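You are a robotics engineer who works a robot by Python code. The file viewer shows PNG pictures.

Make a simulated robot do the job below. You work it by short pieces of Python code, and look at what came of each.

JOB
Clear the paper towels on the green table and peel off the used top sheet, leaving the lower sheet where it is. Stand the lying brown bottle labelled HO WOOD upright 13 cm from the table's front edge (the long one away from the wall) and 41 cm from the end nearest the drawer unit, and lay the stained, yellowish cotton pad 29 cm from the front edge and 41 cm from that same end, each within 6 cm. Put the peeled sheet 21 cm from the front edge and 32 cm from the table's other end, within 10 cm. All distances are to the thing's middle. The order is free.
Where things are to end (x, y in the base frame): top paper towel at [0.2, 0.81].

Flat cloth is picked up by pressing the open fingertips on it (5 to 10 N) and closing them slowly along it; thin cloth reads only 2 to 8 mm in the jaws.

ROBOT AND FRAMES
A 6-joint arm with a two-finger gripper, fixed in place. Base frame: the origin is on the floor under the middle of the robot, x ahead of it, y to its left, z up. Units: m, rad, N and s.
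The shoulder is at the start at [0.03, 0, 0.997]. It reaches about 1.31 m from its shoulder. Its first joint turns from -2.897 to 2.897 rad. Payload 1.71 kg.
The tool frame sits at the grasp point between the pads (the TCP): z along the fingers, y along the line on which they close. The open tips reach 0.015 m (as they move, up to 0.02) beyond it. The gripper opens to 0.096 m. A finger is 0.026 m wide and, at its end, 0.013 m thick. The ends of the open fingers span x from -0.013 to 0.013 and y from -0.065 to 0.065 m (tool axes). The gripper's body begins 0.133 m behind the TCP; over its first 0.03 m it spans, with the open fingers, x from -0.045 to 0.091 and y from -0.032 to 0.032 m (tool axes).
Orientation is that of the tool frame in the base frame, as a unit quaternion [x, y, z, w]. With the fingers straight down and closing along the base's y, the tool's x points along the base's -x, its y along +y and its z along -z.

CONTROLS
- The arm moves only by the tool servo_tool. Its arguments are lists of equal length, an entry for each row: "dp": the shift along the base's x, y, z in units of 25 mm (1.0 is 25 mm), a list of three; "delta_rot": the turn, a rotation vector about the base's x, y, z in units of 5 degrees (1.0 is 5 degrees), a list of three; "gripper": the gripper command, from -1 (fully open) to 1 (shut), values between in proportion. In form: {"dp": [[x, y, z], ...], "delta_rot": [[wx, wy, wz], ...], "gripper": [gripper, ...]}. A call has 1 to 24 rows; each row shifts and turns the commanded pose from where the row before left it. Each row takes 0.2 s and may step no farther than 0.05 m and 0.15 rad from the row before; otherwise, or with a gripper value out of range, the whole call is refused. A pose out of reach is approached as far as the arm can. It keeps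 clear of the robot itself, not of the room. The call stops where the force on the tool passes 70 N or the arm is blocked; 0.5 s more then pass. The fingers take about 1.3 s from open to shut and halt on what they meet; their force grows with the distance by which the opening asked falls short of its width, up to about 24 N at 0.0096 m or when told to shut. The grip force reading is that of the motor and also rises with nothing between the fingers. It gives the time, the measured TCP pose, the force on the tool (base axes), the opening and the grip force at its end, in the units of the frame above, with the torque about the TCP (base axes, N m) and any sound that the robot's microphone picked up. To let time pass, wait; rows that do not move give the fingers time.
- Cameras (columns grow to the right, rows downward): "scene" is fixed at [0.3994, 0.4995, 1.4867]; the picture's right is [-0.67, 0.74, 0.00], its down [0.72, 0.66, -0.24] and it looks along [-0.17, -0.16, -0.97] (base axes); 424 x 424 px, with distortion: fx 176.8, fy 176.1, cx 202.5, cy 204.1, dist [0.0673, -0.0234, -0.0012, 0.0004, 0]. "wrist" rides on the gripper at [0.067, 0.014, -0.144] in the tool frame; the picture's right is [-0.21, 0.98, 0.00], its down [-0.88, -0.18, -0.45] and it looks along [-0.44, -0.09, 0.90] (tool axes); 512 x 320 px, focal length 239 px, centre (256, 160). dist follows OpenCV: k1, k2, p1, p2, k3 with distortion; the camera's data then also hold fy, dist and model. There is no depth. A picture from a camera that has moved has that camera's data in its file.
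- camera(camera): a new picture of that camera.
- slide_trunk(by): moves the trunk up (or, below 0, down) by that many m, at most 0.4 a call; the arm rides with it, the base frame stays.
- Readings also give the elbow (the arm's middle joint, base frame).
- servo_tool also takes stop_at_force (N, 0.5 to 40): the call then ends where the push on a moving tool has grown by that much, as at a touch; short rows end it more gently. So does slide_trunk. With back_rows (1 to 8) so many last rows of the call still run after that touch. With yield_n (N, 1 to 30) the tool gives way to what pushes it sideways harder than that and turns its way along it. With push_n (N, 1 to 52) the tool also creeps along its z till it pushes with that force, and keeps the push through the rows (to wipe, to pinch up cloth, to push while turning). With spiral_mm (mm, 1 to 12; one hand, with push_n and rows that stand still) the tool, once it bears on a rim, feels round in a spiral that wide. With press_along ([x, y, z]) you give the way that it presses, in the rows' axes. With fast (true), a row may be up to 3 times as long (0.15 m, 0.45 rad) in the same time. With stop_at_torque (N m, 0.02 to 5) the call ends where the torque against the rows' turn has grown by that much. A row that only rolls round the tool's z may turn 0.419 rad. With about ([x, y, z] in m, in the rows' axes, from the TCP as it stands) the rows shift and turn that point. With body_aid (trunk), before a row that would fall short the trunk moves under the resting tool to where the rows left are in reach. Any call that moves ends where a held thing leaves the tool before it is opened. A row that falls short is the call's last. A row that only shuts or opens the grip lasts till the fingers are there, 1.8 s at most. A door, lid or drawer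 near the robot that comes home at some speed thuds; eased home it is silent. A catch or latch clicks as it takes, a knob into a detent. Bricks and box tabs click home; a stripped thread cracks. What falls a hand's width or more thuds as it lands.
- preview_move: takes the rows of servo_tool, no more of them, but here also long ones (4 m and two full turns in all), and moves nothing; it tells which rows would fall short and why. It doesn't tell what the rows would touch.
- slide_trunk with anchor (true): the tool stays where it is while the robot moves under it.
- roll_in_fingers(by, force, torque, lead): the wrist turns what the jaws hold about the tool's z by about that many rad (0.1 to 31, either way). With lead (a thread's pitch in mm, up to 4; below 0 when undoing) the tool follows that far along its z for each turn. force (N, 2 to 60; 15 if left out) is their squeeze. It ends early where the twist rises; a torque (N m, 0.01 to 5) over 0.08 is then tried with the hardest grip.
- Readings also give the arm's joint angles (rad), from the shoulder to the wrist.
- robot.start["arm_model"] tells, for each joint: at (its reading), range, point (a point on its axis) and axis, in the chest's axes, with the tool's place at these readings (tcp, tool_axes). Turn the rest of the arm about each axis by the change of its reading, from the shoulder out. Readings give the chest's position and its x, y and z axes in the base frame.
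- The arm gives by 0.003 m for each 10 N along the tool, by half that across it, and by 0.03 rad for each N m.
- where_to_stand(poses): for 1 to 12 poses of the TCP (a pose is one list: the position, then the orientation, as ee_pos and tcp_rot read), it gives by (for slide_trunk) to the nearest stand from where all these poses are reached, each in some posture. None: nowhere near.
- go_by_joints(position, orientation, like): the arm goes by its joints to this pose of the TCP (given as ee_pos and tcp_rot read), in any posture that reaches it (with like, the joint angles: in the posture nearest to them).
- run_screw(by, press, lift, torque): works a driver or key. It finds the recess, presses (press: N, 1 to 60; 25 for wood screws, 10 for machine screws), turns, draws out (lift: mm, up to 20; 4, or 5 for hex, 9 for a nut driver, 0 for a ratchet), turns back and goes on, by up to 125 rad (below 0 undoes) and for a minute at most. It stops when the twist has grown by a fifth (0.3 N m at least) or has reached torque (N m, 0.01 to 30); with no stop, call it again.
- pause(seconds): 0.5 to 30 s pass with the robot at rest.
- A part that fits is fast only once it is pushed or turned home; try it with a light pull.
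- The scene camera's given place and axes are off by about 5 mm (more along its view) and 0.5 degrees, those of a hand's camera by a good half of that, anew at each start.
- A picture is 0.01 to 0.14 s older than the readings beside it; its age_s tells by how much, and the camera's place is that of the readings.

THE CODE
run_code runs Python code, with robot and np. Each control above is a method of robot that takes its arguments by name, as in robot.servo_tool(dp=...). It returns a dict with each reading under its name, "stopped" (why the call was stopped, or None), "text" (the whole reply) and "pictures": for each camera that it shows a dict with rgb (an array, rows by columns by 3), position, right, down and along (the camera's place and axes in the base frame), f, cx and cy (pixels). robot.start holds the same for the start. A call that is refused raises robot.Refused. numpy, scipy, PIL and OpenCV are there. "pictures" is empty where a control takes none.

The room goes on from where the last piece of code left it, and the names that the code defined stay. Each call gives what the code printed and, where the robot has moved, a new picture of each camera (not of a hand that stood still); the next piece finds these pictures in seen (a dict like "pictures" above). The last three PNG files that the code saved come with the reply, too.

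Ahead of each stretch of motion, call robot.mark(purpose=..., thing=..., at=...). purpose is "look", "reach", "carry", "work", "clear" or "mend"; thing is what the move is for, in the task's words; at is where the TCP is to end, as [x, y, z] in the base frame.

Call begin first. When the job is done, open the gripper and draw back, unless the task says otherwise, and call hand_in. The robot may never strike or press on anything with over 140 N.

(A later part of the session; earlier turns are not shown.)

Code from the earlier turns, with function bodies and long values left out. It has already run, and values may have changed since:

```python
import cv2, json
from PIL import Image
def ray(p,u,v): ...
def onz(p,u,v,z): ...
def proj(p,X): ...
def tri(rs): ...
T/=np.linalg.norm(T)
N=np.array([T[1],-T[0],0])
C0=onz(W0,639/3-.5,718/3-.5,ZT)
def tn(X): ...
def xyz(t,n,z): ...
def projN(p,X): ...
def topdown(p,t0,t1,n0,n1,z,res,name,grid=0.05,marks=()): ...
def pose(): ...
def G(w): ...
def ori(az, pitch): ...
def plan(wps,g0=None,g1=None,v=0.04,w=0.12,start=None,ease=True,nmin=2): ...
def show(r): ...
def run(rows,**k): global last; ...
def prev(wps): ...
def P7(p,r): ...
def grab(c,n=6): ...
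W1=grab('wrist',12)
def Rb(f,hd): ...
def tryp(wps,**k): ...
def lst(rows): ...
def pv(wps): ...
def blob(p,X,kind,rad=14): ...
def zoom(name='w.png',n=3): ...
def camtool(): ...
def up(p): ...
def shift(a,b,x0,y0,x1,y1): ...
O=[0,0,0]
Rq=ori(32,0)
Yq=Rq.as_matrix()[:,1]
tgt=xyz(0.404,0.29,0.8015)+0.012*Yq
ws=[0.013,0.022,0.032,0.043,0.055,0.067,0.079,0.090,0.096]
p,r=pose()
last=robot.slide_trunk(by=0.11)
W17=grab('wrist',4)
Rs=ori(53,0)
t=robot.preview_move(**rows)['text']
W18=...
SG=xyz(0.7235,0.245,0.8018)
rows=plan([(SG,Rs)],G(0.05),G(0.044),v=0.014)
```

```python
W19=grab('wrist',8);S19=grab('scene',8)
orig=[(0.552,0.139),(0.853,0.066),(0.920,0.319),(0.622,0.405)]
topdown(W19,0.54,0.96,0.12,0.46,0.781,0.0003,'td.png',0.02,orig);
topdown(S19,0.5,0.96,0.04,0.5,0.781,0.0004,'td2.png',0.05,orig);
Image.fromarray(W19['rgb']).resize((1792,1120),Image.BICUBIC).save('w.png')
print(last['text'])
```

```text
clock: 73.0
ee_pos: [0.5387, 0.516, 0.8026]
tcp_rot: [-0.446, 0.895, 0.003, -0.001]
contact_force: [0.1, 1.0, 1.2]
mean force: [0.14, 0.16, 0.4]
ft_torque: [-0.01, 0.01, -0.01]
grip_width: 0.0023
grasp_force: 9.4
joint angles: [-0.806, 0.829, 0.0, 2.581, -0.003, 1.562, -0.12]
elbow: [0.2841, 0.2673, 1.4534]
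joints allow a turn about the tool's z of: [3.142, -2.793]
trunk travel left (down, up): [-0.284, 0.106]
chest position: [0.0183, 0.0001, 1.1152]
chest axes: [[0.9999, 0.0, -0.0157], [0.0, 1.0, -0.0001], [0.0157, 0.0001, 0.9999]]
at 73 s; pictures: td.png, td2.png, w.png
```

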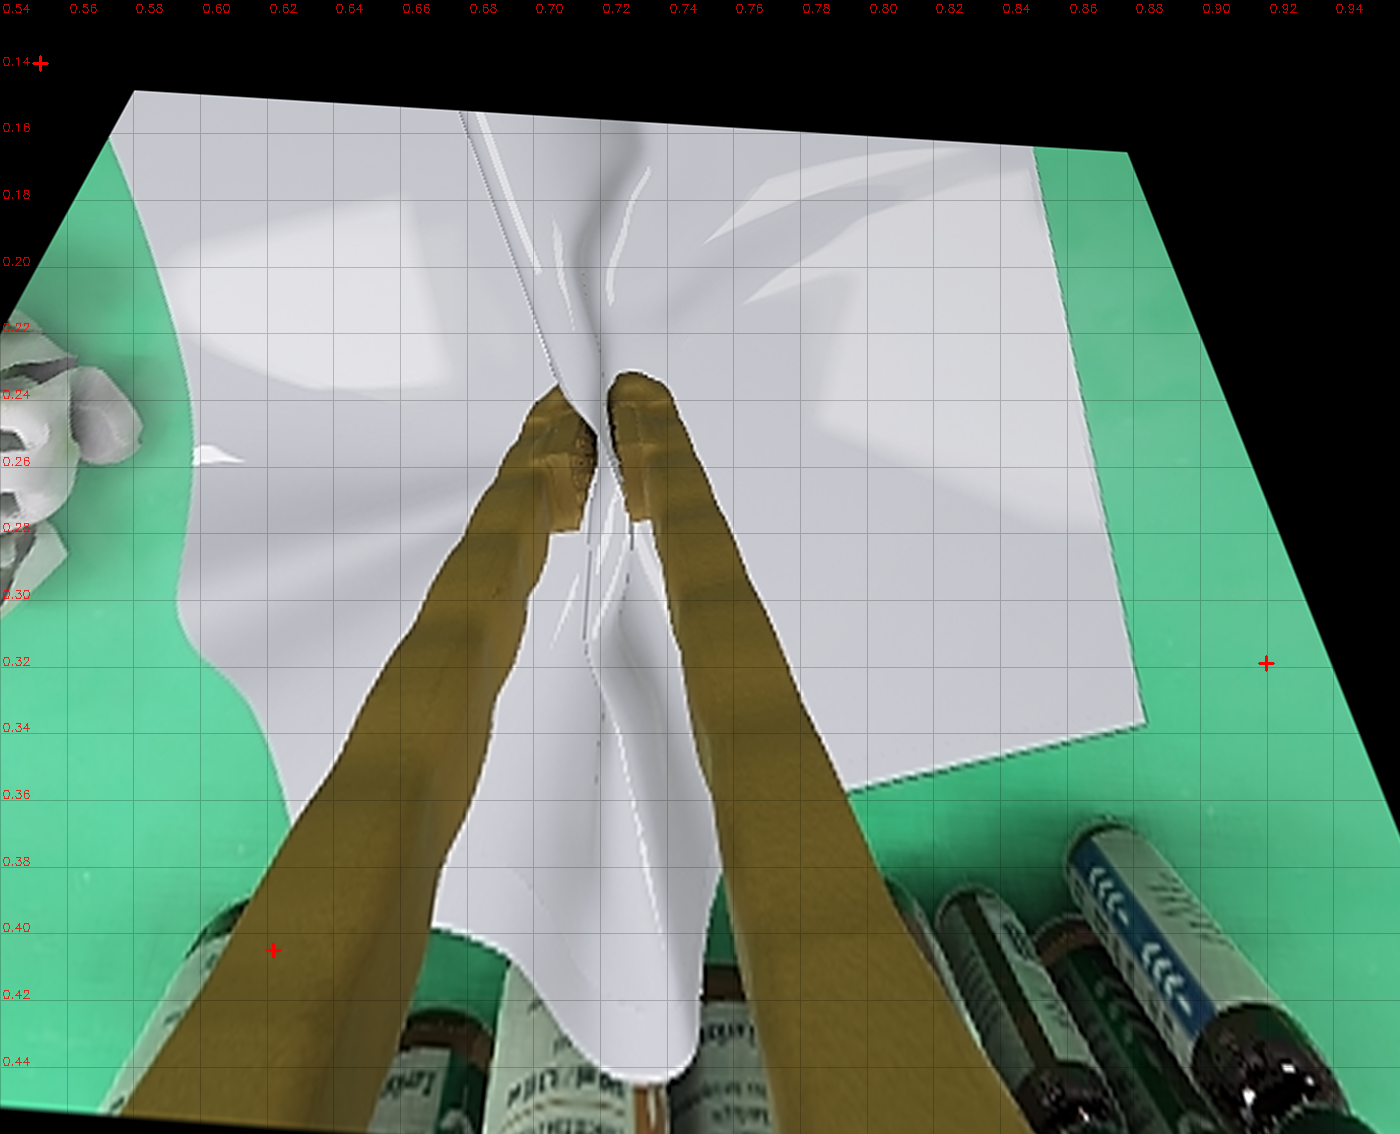

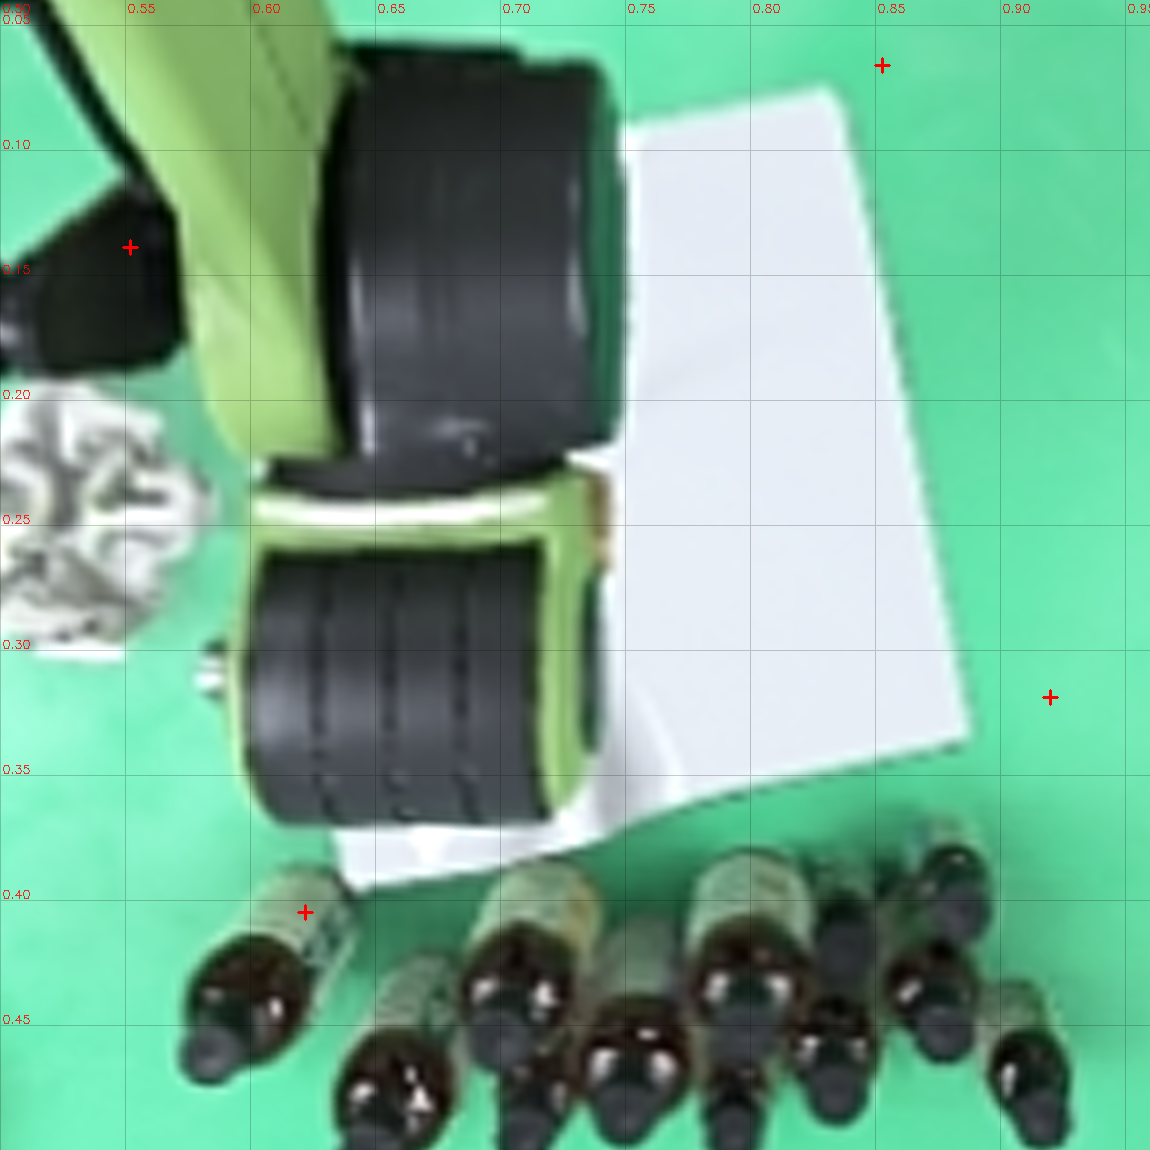

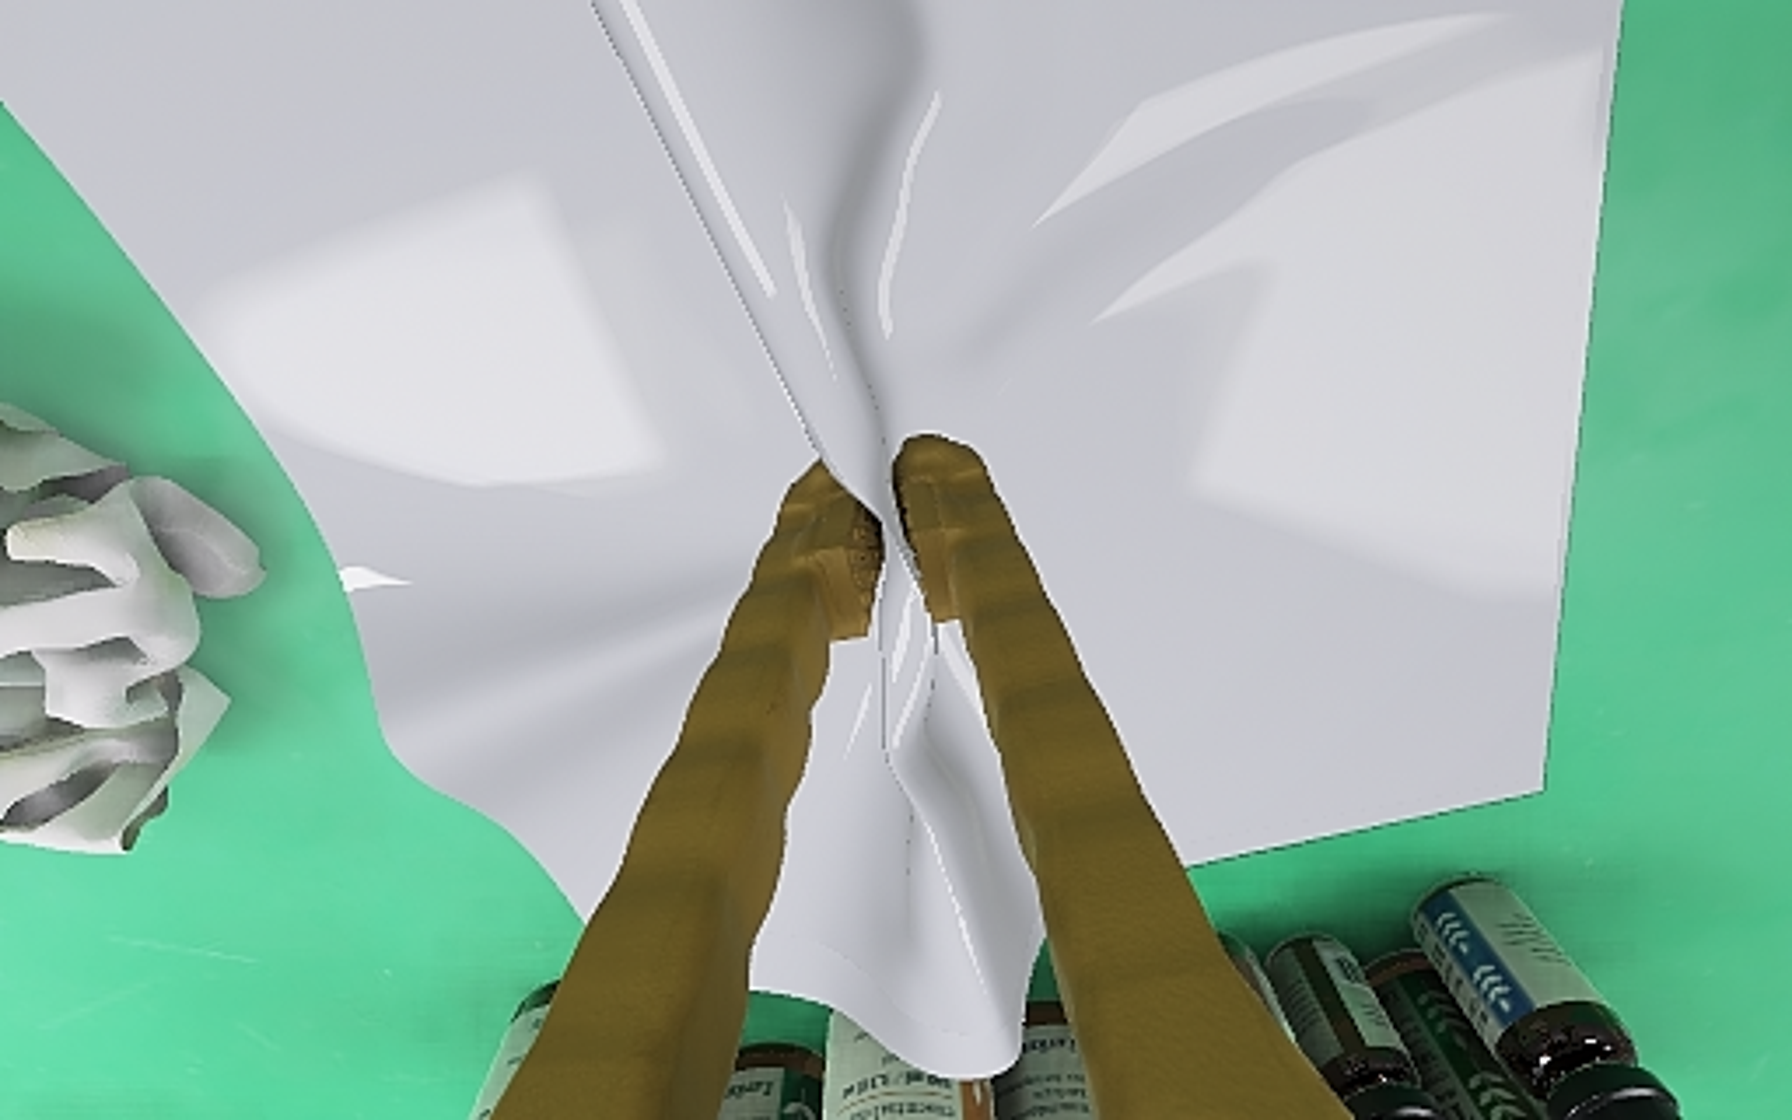

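```python
def hp(p,k=25,sig=2.0):
    g=p['m'].mean(2).astype(np.float32);h=g-cv2.GaussianBlur(g,(0,0),sig)
    q=dict(p);q['rgb']=np.repeat(np.clip(128+k*h,0,255).astype(np.uint8)[...,None],3,2);return q
W19=grab('wrist',30)
Image.fromarray(hp(W19)['rgb']).resize((1792,1120),Image.BICUBIC).save('w.png')
Image.fromarray(hp(W18)['rgb']).resize((1792,1120),Image.BICUBIC).save('w2.png')
Image.fromarray(hp(W1)['rgb'][0:240,120:460]).resize((1700,1200),Image.BICUBIC).save('w3.png')
```

```text
at 73 s; pictures: w.png, w2.png, w3.png
```

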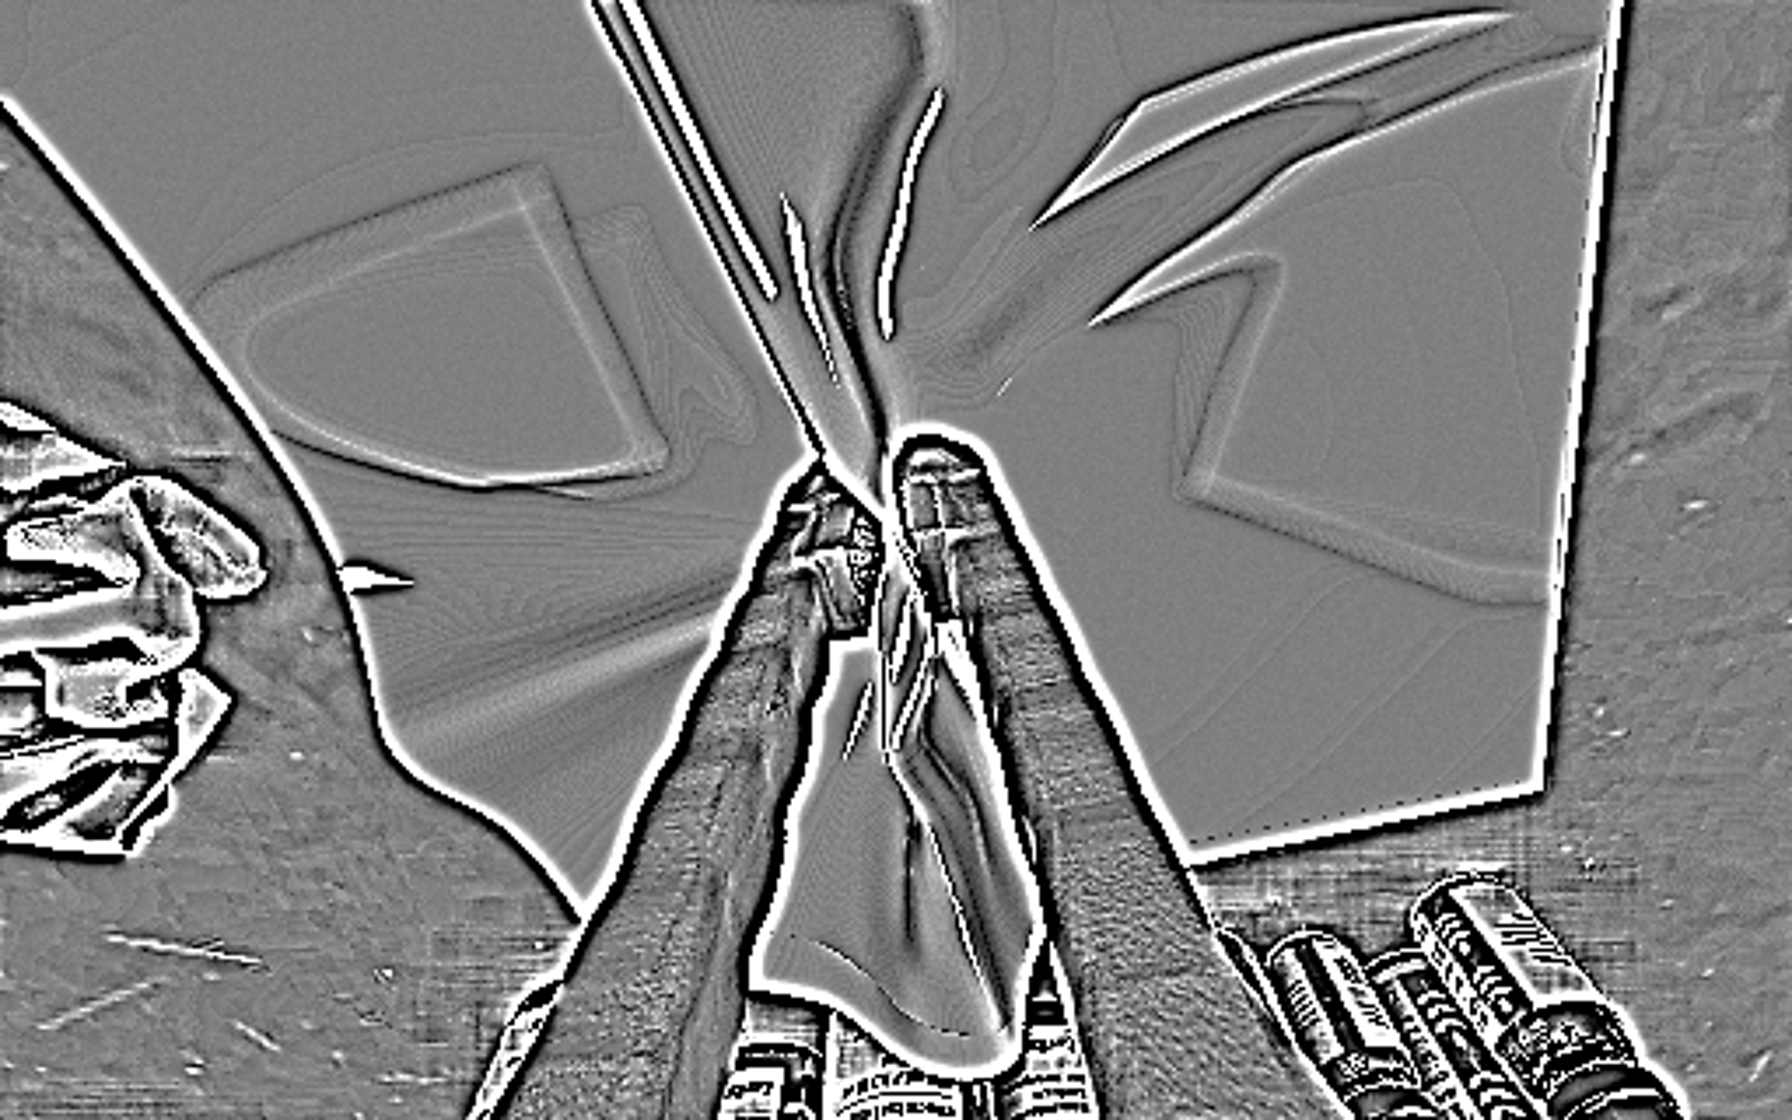

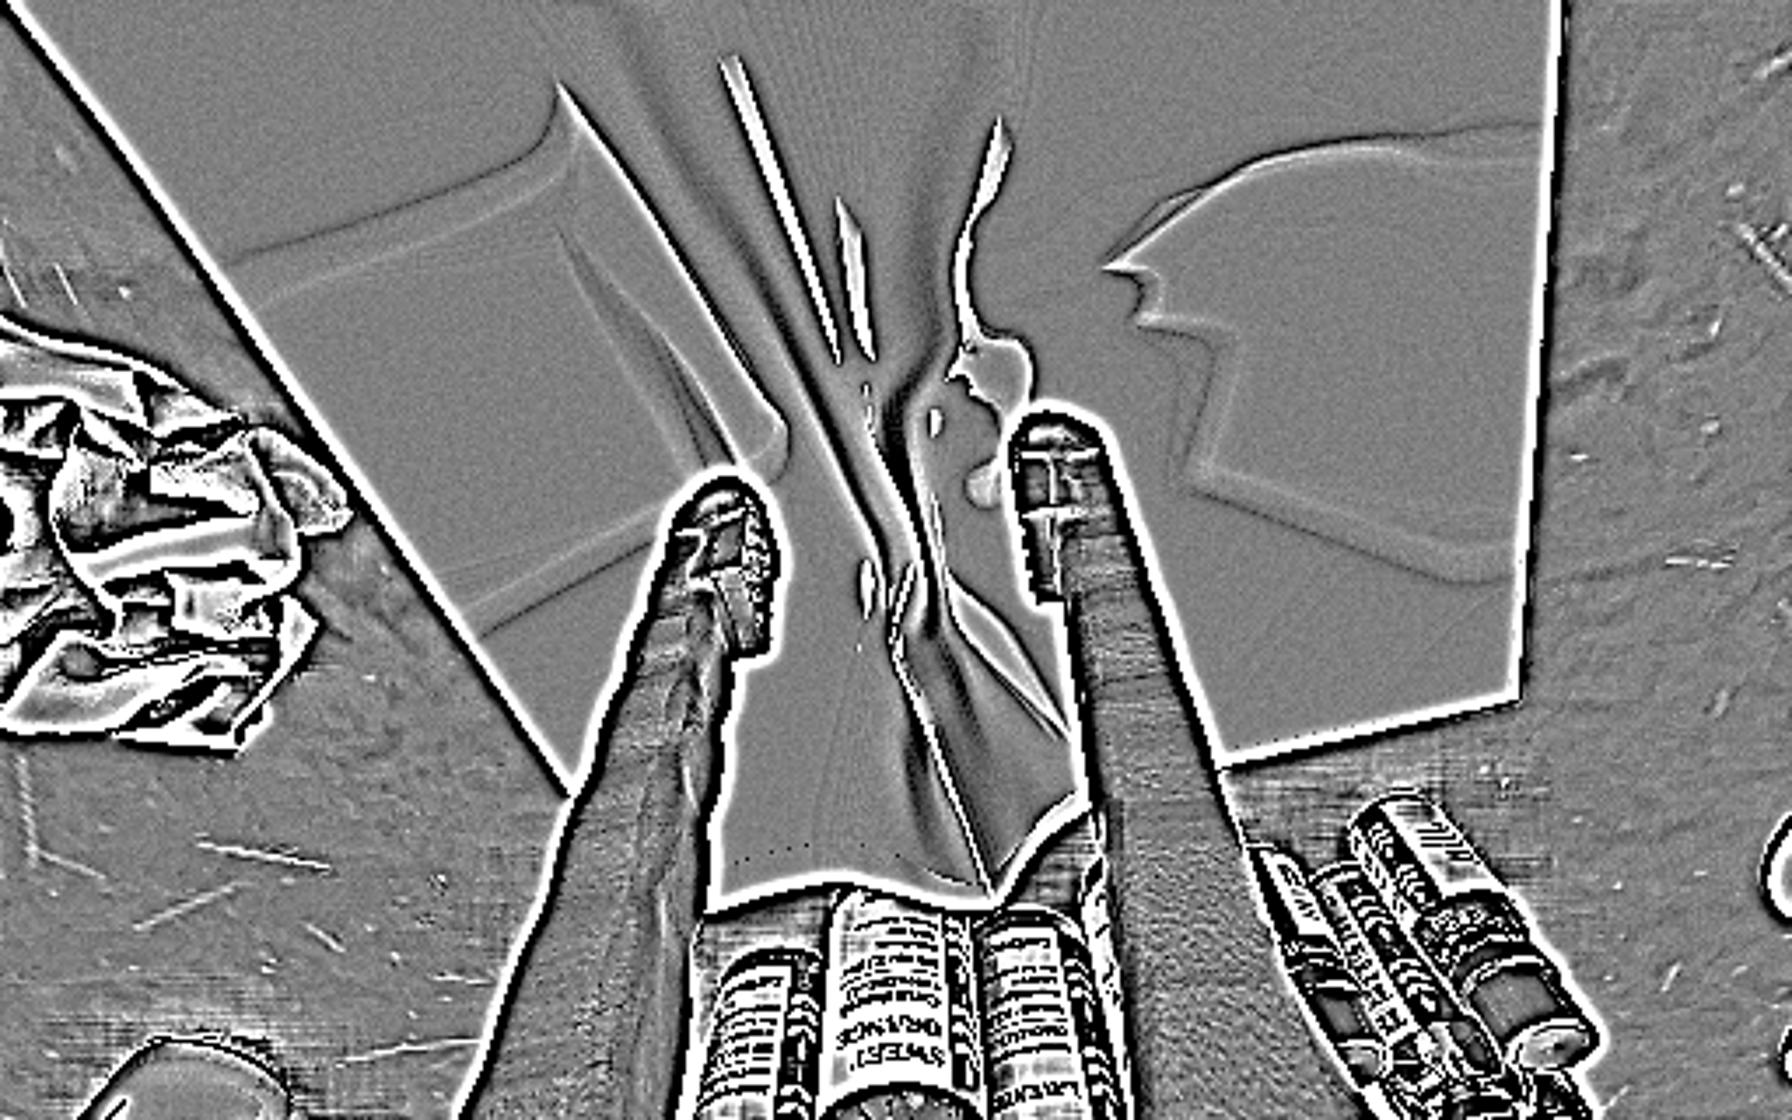

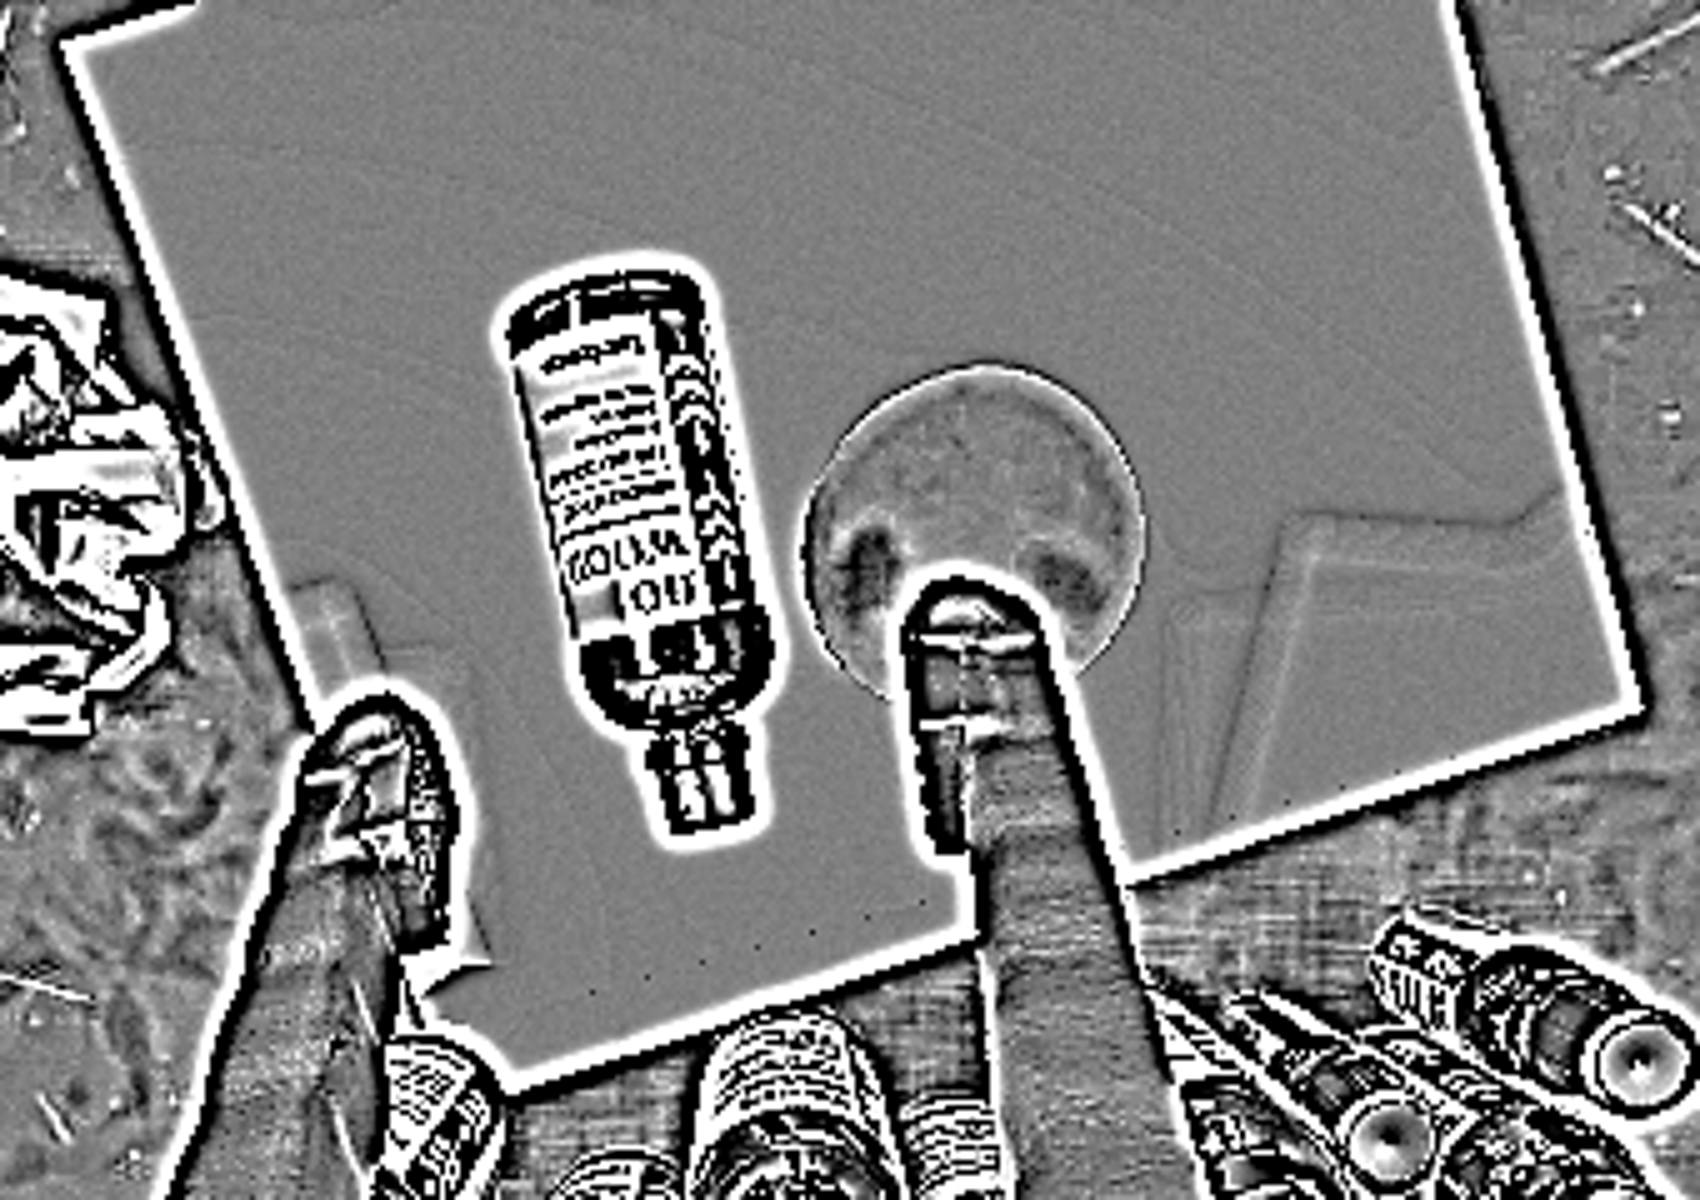

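```python
from scipy.ndimage import map_coordinates
def edge(p,a,b,z=0.781,n=24,span=0.012,fr=(0.02,0.98)):
    a=np.array(a);b=np.array(b);d=(b-a)/np.linalg.norm(b-a);o=np.array([d[1],-d[0]]);out=[]
    m=p.get('m',p['rgb']).astype(float);ch=m[...,0]
    for f in np.linspace(*fr,n):
        ss=np.linspace(-span,span,121);pts=a+(b-a)*f+ss[:,None]*o
        X=C0+pts[:,:1]*T+pts[:,1:]*N;X[:,2]=z
        u,v=projN(p,X)
        if u.min()<1 or v.min()<1 or u.max()>m.shape[1]-2 or v.max()>m.shape[0]-2: continue
        g=map_coordinates(ch,[v,u],order=1);gg=map_coordinates(m[...,1],[v,u],order=1)
        i,e=g[:10].mean(),g[-10:].mean()
        if i<170 or gg[-10:].mean()-e<40: continue
        k=np.argmax(g<(i+e)/2);out.append((f,ss[k]))
    return np.array(out)
FL,FR,BR,BL=[np.array(x) for x in orig]
import io
canvas=np.full((1200,1300,3),255,np.uint8)
cols={'Sm':(0,0,0),'W0':(255,0,0),'W1':(0,150,0),'W2':(0,0,255),'W5':(255,0,255),'W7':(255,150,0),'W3':(0,200,200)}
for j,(nm,a,b) in enumerate([('front',FL,FR),('right',FR,BR),('far',BR,BL),('left',BL,FL)]):
    y0=150+300*j;cv2.line(canvas,(50,y0),(1250,y0),(200,200,200),1);cv2.putText(canvas,nm,(5,y0-120),0,.8,(0,0,0),2)
    for mm in(-5,5): cv2.line(canvas,(50,y0-mm*15),(1250,y0-mm*15),(230,230,230),1)
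    for pn,c in cols.items():
        e=edge(globals()[pn],a,b,n=60,span=0.016 if pn=='Sm' else 0.009)
        for f,sv in e: cv2.circle(canvas,(int(50+1200*f),int(y0-sv*15000)),3,c,-1)
Image.fromarray(canvas).save('edges.png')
for p,pts in [(W1,[(120+593/5-.5,992/5-.5),(120+922/5-.5,902/5-.5),(120+1177/5-.5,832/5-.5),(120+1397/5-.5,772/5-.5)])]:
    q=np.array([tn(onz(p,*x,0.781))[:2] for x in pts]);print(q.round(4),np.degrees(np.arctan2(*(q[-1]-q[0])[::-1])))
```

```text
[[0.6638 0.379 ]
 [0.7494 0.3588]
 [0.8125 0.3438]
 [0.8648 0.3314]] -13.32776030216653
at 73 s; pictures: edges.png
```

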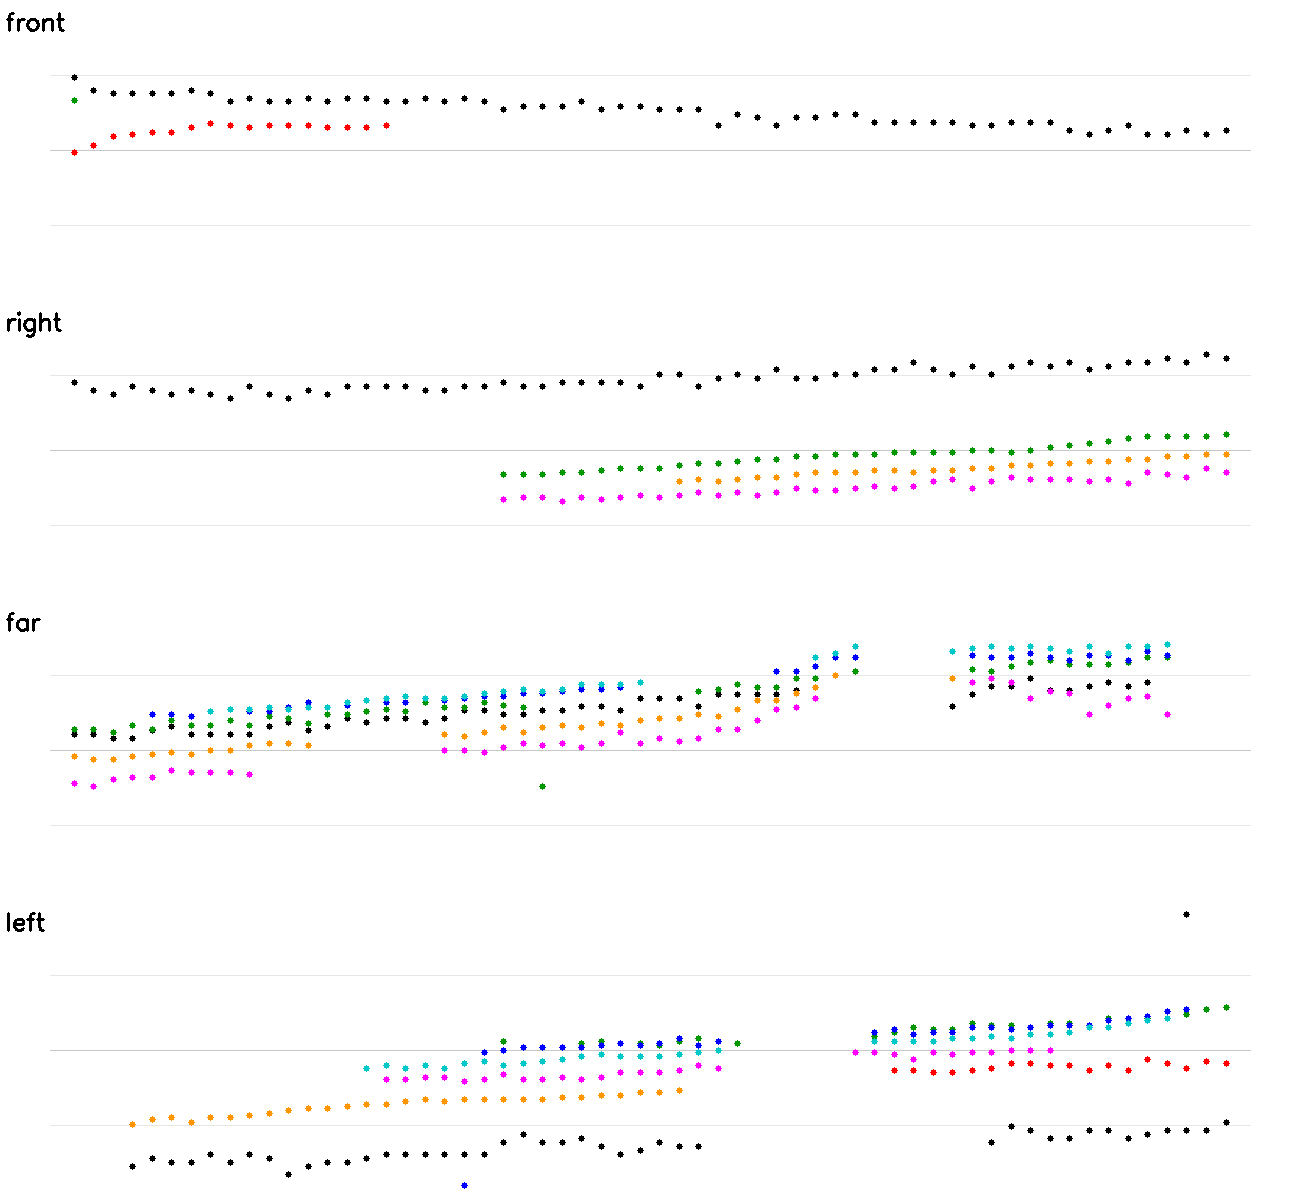

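```python
p,r=pose();Ys=Rs.as_matrix()[:,1]
robot.mark(purpose='mend',thing='paper towels',at=(p+0.022*Ys).tolist())
ws=[0.0,0.0,0.008,0.014,0.020,0.026,0.032,0.038,0.044,0.050]
wp=[0.003]+[max(w,0.003) for w in ws]
dp=[(Ys*0.46*(wp[i+1]-wp[i])/0.025).tolist() for i in range(len(ws))];dp[0]=[0,0,-0.001/0.025]
run(dict(dp=dp,delta_rot=[O]*len(ws),gripper=[G(w) for w in ws]),push_n=5)
print(pose()[1].as_matrix().round(4))
W20=grab('wrist',20);S20=grab('scene',6)
a=topdown(W20,0.54,0.96,0.14,0.44,0.781,0.0004,'td.png',0.02,orig);b=topdown(hp(W20),0.54,0.96,0.14,0.44,0.781,0.0004,'td.png',0.1,orig)
Image.fromarray(np.vstack([a,b])).save('td.png')
```

```text
stopped None t 75.3 pos [0.5221 0.53   0.8019] tn [0.7441 0.2441 0.8019] F [0.2, -1.1, 3.3] M [-0.04, -0.03, 0.0] w 0.0503 gf 0.0 q [-0.838, 0.831, 0.0, 2.588, -0.01, 1.56, -0.089]
[[-0.5986 -0.8011  0.    ]
 [-0.8011  0.5986  0.    ]
 [-0.      0.     -1.    ]]
at 75 s; pictures: scene, wrist, td.png
```

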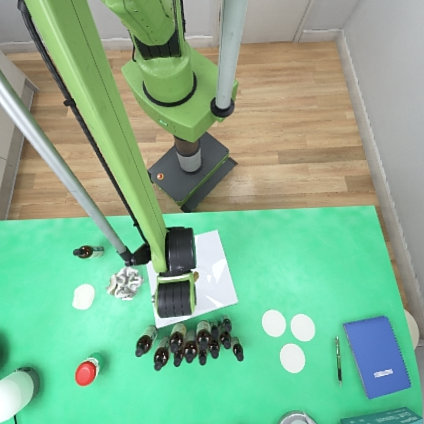

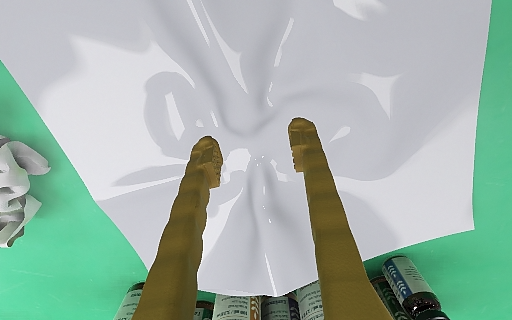

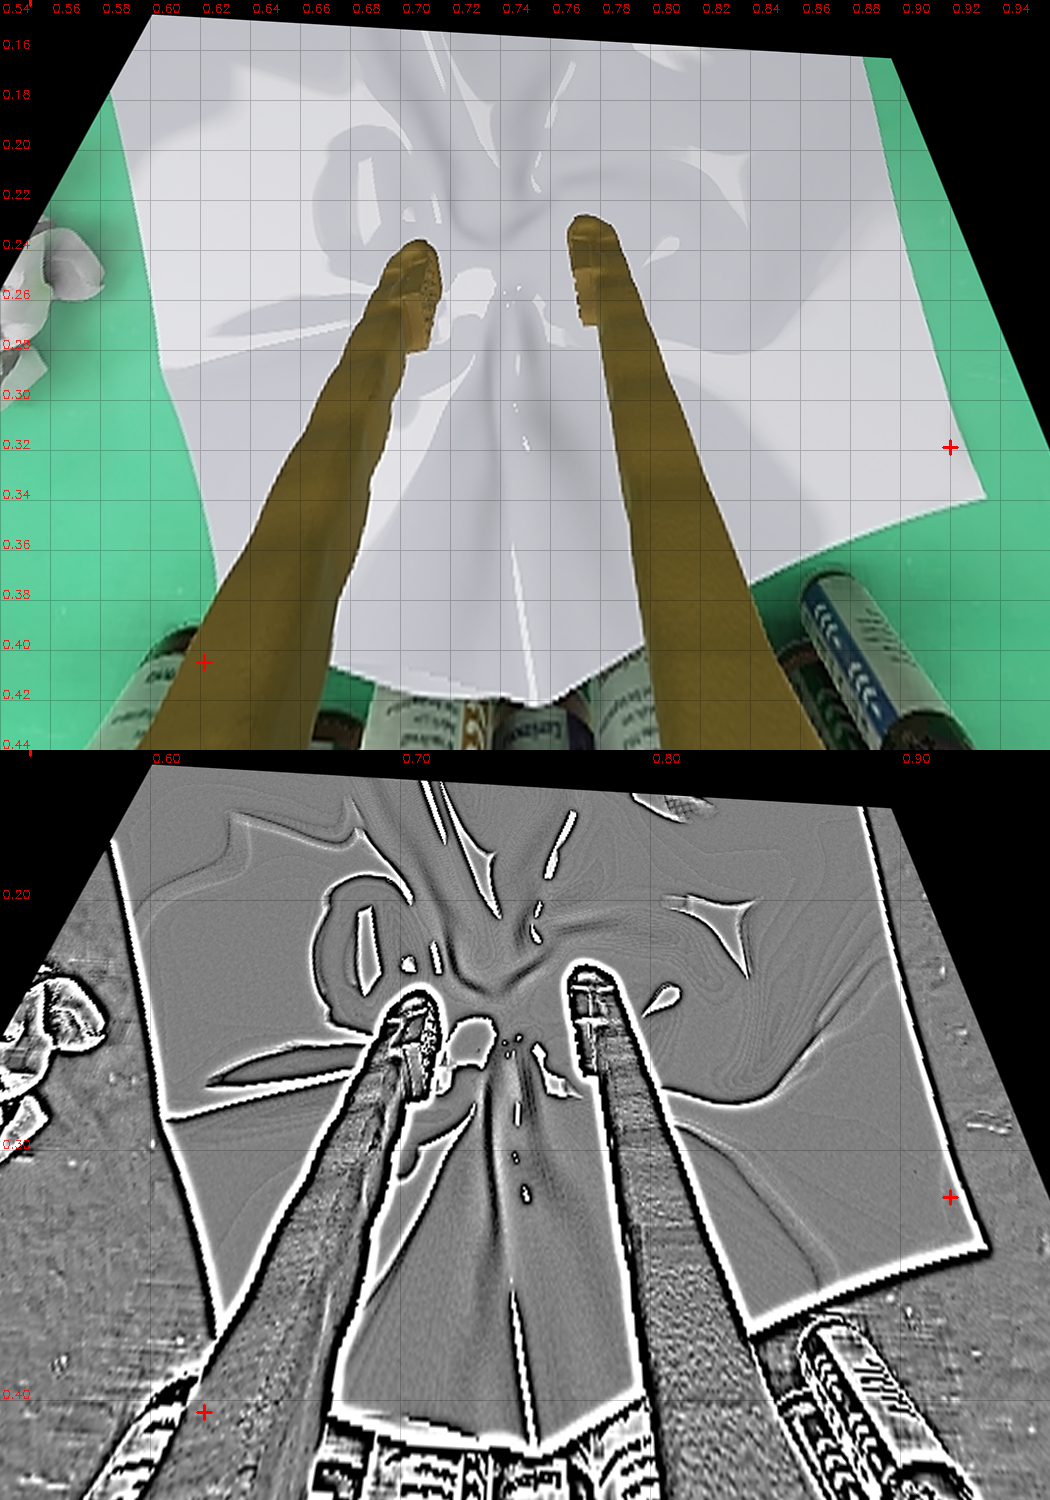

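```python
p,r=pose();Rh=ori(-30,0)
tg=xyz(0.752,0.325,0.85)
robot.mark(purpose='reach',thing='top paper towel',at=xyz(0.752,0.345,0.80).tolist())
rows=plan([(p+[0,0,0.025],ori(50,0)),(xyz(0.747,0.27,0.858),ori(15,0)),(tg,Rh)],G(0.05),G(0.04),v=0.03,w=0.13)
rows['gripper']=[G(0.05)]*4+[G(0.04)]*(len(rows['dp'])-4)
t=robot.preview_move(**rows)['text'];print(t,len(rows['dp']))
if 'every row' in t:
    run(rows);print(pose()[1].as_matrix().round(4))
    W21=grab('wrist',24);S21=grab('scene',6)
    Image.fromarray(hp(W21,15)['rgb']).resize((1792,1120),Image.BICUBIC).save('w2.png')
    Image.fromarray(W21['rgb']).resize((1792,1120),Image.BICUBIC).save('w.png')
    topdown(S21,0.5,0.96,0.04,0.5,0.781,0.0005,'td2.png',0.05,orig);
```

```text
every row is in reach 14
stopped None t 78.7 pos [0.573  0.5912 0.8492] tn [0.7517 0.3233 0.8492] F [-0.1, 0.5, 0.7] M [-0.02, 0.0, 0.0] w 0.0398 gf 0.0 q [-0.845, 0.85, 0.0, 2.388, -0.012, 1.557, 1.365]
[[-0.8668  0.4986  0.0049]
 [ 0.4986  0.8668  0.0028]
 [-0.0028  0.0049 -1.    ]]
at 79 s; pictures: scene, wrist, w2.png, w.png, td2.png
```

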